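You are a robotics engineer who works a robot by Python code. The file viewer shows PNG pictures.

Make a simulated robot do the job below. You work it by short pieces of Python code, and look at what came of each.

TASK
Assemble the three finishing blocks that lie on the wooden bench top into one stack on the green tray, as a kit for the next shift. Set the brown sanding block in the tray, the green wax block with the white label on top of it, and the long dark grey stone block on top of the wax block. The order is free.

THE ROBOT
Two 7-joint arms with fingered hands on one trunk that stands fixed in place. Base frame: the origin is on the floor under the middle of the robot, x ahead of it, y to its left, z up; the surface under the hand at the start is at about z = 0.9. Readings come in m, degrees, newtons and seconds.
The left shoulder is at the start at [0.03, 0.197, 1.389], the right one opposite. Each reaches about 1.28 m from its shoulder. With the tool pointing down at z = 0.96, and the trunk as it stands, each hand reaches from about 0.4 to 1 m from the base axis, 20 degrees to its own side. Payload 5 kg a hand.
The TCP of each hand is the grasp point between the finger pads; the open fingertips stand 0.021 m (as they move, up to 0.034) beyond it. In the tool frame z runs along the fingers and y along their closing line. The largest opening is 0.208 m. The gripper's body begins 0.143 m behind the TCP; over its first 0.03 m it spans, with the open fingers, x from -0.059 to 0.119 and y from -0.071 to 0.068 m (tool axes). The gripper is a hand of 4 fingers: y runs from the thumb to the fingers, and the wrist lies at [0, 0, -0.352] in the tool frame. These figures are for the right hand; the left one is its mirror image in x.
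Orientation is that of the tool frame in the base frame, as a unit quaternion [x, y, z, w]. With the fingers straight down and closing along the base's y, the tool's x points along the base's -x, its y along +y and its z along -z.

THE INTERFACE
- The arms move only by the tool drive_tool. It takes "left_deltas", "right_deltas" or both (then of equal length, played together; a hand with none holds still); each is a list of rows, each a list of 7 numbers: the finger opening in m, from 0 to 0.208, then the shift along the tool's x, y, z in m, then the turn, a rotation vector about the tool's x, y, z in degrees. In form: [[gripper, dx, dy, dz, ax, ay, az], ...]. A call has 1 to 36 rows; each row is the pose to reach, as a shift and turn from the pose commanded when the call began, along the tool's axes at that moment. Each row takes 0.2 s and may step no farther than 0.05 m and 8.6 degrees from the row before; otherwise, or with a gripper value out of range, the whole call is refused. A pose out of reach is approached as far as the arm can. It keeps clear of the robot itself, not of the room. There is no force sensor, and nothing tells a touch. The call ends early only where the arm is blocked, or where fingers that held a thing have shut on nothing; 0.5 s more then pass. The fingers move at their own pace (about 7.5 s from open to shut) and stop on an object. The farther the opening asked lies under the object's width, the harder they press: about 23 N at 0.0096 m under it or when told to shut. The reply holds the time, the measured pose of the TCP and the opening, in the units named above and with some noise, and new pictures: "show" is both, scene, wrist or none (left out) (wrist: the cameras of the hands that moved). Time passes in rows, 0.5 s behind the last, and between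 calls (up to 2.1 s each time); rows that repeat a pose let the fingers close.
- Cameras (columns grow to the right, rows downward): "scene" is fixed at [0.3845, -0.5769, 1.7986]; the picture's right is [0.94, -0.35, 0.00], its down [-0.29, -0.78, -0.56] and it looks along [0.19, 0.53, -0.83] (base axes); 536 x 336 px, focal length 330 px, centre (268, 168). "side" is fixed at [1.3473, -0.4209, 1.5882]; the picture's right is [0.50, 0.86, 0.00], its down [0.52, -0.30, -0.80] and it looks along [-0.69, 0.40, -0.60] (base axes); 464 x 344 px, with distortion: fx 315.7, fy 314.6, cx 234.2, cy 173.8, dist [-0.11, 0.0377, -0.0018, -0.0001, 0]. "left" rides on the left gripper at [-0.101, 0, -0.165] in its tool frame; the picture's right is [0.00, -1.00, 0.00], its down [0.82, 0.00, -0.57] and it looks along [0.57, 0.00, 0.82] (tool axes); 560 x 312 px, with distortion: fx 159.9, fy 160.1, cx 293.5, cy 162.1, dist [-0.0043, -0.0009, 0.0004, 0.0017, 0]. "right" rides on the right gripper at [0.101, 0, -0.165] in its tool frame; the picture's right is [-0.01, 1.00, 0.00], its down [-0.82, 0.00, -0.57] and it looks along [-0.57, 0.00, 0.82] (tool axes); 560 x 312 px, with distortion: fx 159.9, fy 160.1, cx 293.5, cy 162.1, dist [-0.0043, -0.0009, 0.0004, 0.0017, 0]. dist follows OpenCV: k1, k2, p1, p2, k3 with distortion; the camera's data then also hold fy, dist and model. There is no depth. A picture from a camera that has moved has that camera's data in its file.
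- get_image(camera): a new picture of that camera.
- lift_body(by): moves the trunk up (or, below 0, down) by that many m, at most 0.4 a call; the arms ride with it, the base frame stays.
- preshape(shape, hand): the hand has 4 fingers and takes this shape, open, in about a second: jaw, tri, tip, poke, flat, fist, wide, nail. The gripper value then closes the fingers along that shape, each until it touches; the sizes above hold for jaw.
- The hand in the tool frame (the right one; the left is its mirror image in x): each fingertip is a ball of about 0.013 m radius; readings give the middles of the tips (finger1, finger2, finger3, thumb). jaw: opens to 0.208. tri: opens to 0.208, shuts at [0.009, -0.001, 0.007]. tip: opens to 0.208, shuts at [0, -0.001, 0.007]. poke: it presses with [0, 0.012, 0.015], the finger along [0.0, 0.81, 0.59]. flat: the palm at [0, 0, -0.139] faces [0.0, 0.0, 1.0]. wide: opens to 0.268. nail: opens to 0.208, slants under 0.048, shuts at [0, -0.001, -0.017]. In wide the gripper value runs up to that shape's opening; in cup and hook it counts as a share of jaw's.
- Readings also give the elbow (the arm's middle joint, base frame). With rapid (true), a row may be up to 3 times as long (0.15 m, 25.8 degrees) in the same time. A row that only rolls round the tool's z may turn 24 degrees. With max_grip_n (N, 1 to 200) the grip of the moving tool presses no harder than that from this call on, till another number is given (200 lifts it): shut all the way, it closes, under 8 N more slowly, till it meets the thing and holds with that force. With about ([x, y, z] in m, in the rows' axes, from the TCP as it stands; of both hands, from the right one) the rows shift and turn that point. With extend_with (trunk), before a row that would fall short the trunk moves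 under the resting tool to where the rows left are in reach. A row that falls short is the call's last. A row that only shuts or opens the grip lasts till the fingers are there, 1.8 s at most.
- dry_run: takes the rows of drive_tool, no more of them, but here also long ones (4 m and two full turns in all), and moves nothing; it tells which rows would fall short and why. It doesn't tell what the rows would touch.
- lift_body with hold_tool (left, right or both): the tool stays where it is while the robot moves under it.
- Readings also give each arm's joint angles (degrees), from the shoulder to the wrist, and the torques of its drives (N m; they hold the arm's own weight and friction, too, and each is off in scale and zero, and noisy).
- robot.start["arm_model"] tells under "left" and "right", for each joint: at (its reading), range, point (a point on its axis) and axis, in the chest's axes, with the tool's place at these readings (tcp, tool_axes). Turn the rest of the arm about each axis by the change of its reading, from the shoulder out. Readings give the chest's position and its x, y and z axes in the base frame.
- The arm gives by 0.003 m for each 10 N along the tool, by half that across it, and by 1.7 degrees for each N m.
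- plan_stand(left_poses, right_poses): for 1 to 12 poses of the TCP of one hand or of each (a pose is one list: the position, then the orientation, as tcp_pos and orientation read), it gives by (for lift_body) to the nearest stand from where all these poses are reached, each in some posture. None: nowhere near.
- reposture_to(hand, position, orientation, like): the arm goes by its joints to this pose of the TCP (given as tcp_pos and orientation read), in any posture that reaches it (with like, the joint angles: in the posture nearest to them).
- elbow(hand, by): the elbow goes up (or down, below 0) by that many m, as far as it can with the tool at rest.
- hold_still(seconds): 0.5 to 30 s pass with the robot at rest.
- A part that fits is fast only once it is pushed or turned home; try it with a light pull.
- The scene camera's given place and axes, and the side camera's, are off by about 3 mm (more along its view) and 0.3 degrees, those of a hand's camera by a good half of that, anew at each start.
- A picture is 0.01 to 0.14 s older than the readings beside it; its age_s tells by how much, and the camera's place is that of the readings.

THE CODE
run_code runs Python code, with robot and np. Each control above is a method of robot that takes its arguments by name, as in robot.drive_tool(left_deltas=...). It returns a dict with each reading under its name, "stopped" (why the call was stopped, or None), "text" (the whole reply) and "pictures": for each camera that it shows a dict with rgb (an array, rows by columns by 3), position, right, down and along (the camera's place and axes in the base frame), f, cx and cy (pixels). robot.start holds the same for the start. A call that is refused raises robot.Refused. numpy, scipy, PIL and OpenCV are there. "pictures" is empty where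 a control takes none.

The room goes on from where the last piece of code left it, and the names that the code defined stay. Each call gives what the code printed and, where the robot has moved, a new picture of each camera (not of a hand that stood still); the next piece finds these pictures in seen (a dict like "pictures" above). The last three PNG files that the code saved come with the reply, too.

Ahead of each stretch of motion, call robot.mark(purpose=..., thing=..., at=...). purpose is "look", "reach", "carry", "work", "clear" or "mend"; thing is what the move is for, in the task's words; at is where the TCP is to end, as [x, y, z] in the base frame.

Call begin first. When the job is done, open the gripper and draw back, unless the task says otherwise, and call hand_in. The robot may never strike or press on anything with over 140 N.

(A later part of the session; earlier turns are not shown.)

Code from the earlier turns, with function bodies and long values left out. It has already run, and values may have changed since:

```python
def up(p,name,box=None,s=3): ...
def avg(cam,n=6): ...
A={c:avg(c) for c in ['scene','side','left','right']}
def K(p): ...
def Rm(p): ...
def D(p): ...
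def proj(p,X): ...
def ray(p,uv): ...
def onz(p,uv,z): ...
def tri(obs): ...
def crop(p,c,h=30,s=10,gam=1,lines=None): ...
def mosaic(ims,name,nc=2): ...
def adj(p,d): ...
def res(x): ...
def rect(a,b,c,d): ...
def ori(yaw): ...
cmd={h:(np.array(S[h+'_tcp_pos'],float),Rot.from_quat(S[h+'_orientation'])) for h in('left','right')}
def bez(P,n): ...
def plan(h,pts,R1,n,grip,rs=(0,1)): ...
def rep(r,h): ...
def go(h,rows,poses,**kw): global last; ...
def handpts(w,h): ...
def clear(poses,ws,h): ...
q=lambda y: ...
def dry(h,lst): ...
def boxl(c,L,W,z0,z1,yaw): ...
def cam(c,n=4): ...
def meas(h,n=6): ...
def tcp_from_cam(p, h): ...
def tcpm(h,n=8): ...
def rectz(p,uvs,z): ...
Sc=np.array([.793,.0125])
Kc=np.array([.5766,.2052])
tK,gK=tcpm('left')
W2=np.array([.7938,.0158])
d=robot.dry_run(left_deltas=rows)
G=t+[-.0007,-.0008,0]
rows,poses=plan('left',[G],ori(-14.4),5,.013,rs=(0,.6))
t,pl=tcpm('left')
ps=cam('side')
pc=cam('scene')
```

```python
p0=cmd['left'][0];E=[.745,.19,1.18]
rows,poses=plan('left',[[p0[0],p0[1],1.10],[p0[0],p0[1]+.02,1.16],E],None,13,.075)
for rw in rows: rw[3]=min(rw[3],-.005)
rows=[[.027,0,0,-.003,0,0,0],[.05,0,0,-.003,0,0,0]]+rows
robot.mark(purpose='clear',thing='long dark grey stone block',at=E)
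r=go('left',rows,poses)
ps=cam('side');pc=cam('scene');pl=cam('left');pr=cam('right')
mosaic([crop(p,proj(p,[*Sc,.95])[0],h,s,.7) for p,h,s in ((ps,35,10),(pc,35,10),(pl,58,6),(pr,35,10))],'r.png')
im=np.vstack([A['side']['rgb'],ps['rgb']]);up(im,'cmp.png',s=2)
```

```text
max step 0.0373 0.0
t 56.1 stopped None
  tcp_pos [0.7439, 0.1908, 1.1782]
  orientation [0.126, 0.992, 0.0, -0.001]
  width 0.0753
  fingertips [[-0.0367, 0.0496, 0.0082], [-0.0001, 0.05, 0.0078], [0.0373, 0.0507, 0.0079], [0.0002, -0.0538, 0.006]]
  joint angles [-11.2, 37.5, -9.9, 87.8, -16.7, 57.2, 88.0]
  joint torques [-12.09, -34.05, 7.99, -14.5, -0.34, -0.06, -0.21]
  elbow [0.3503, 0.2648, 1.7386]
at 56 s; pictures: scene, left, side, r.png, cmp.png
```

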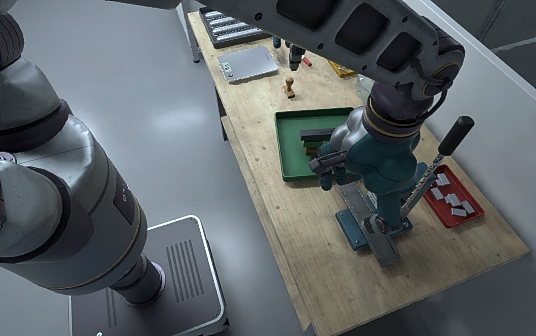

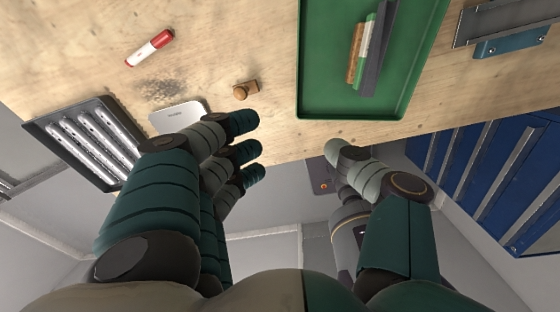

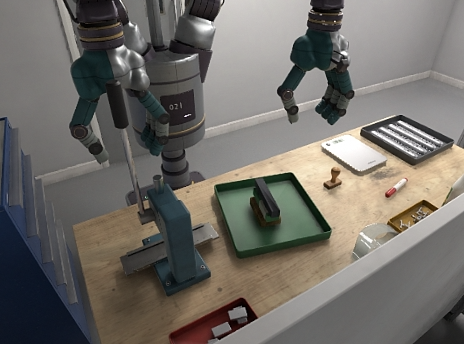

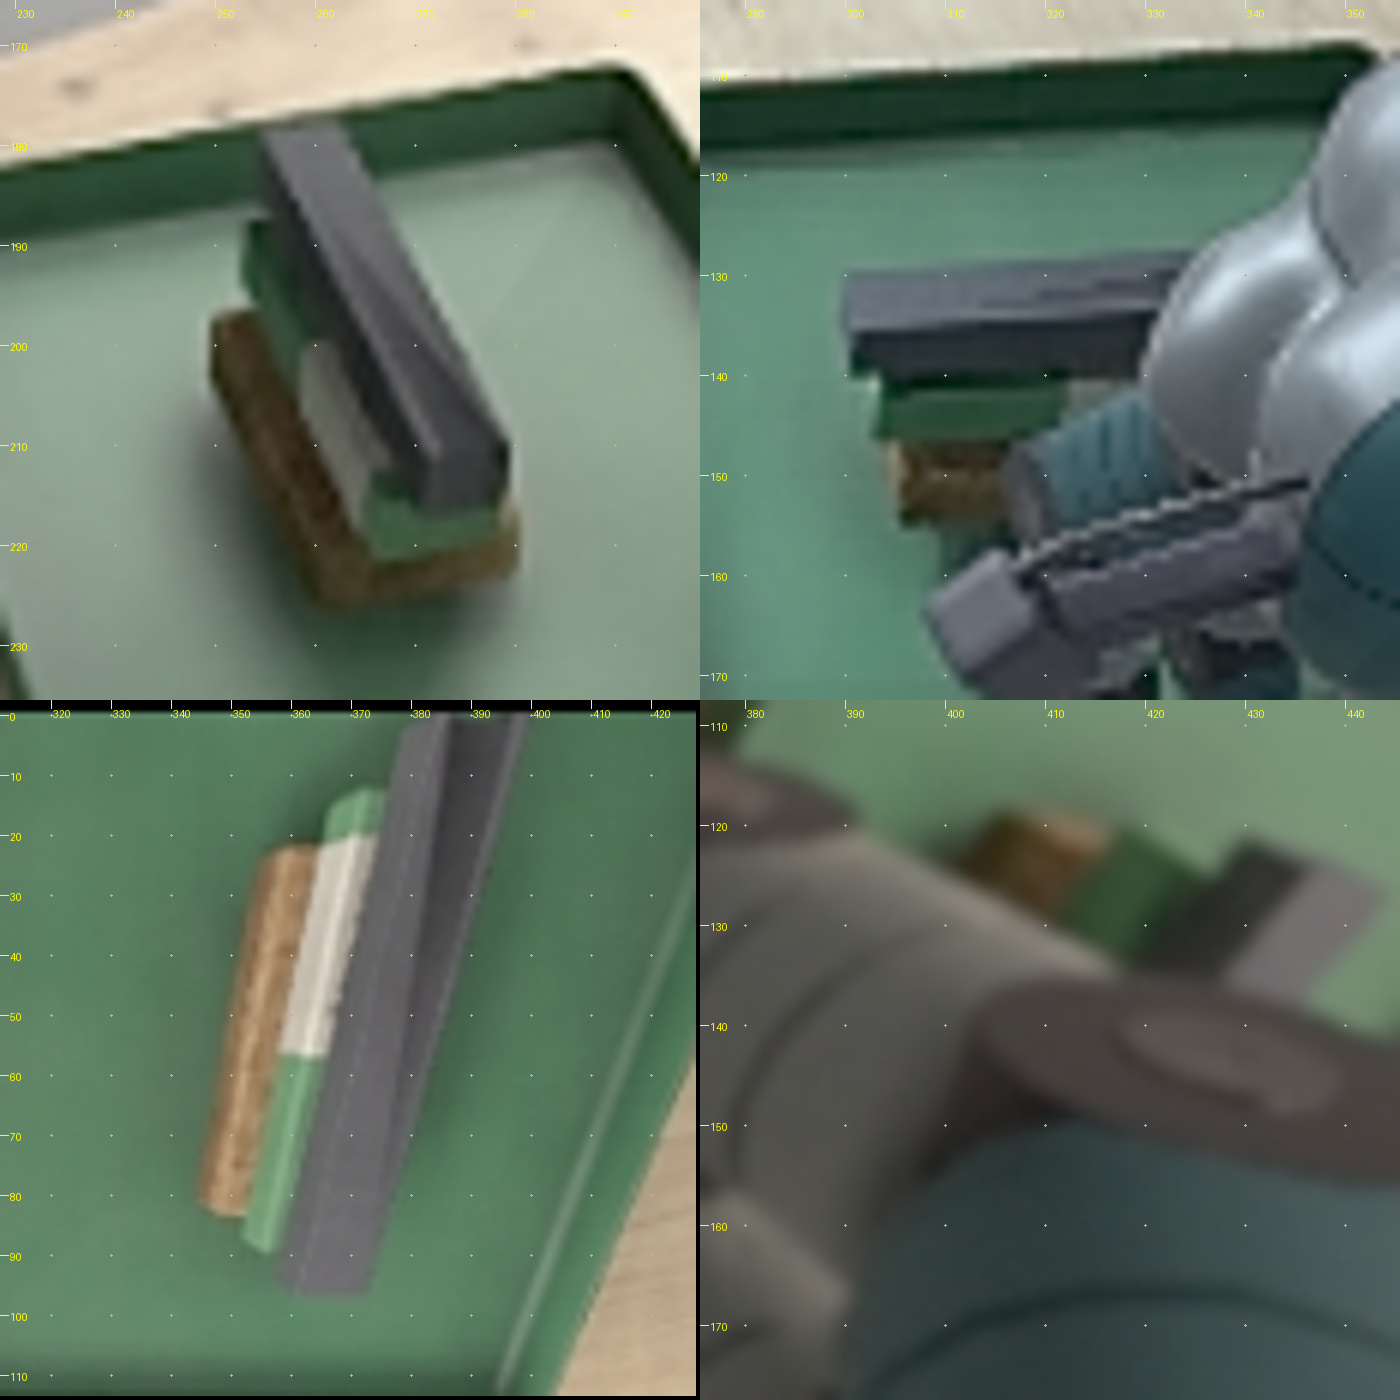

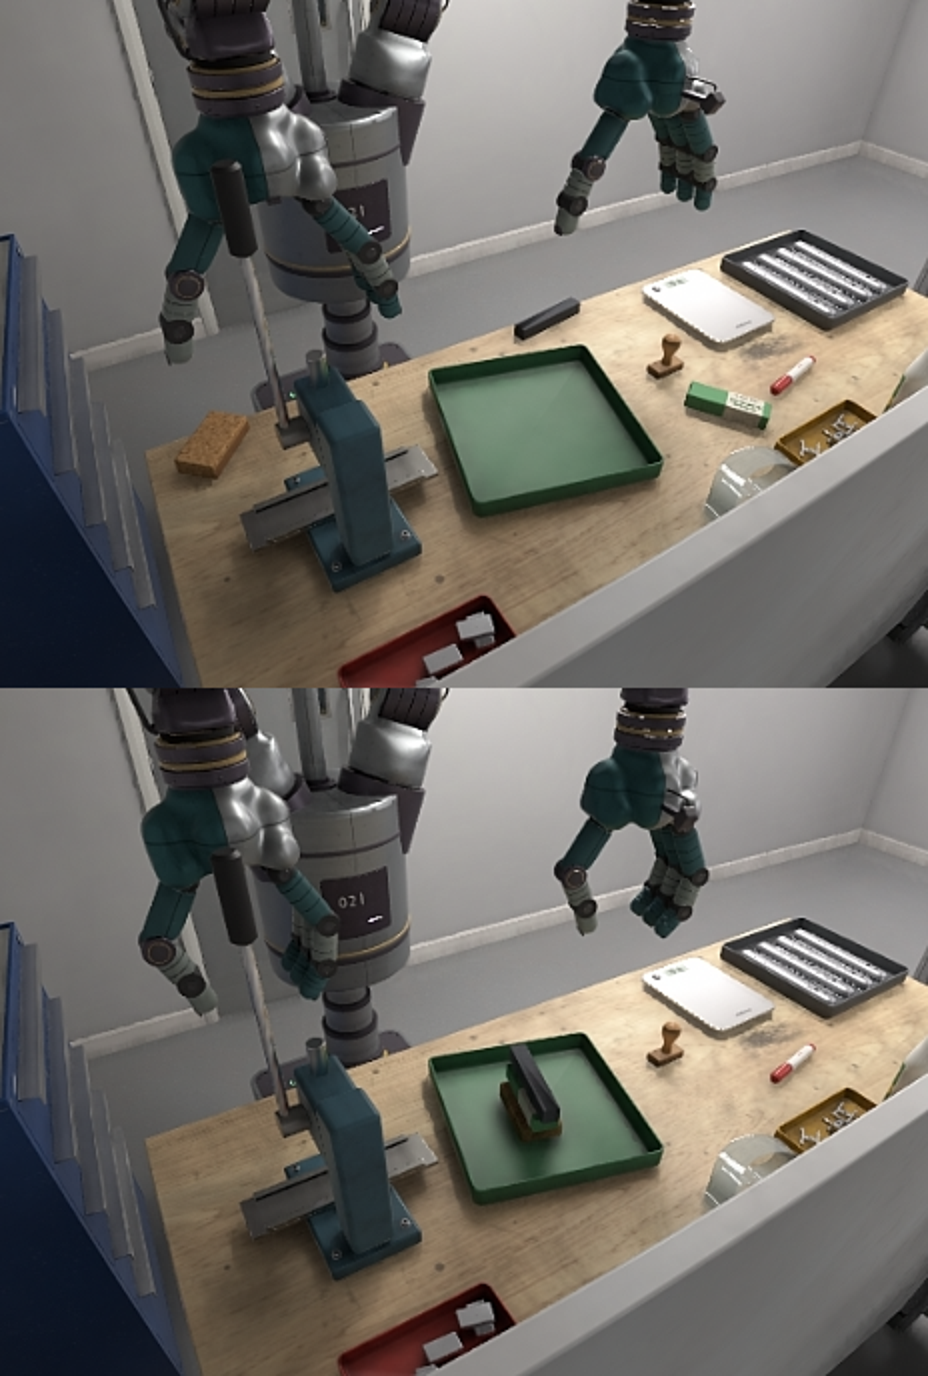

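Request:
hand_in()

```text
Handed in.
```

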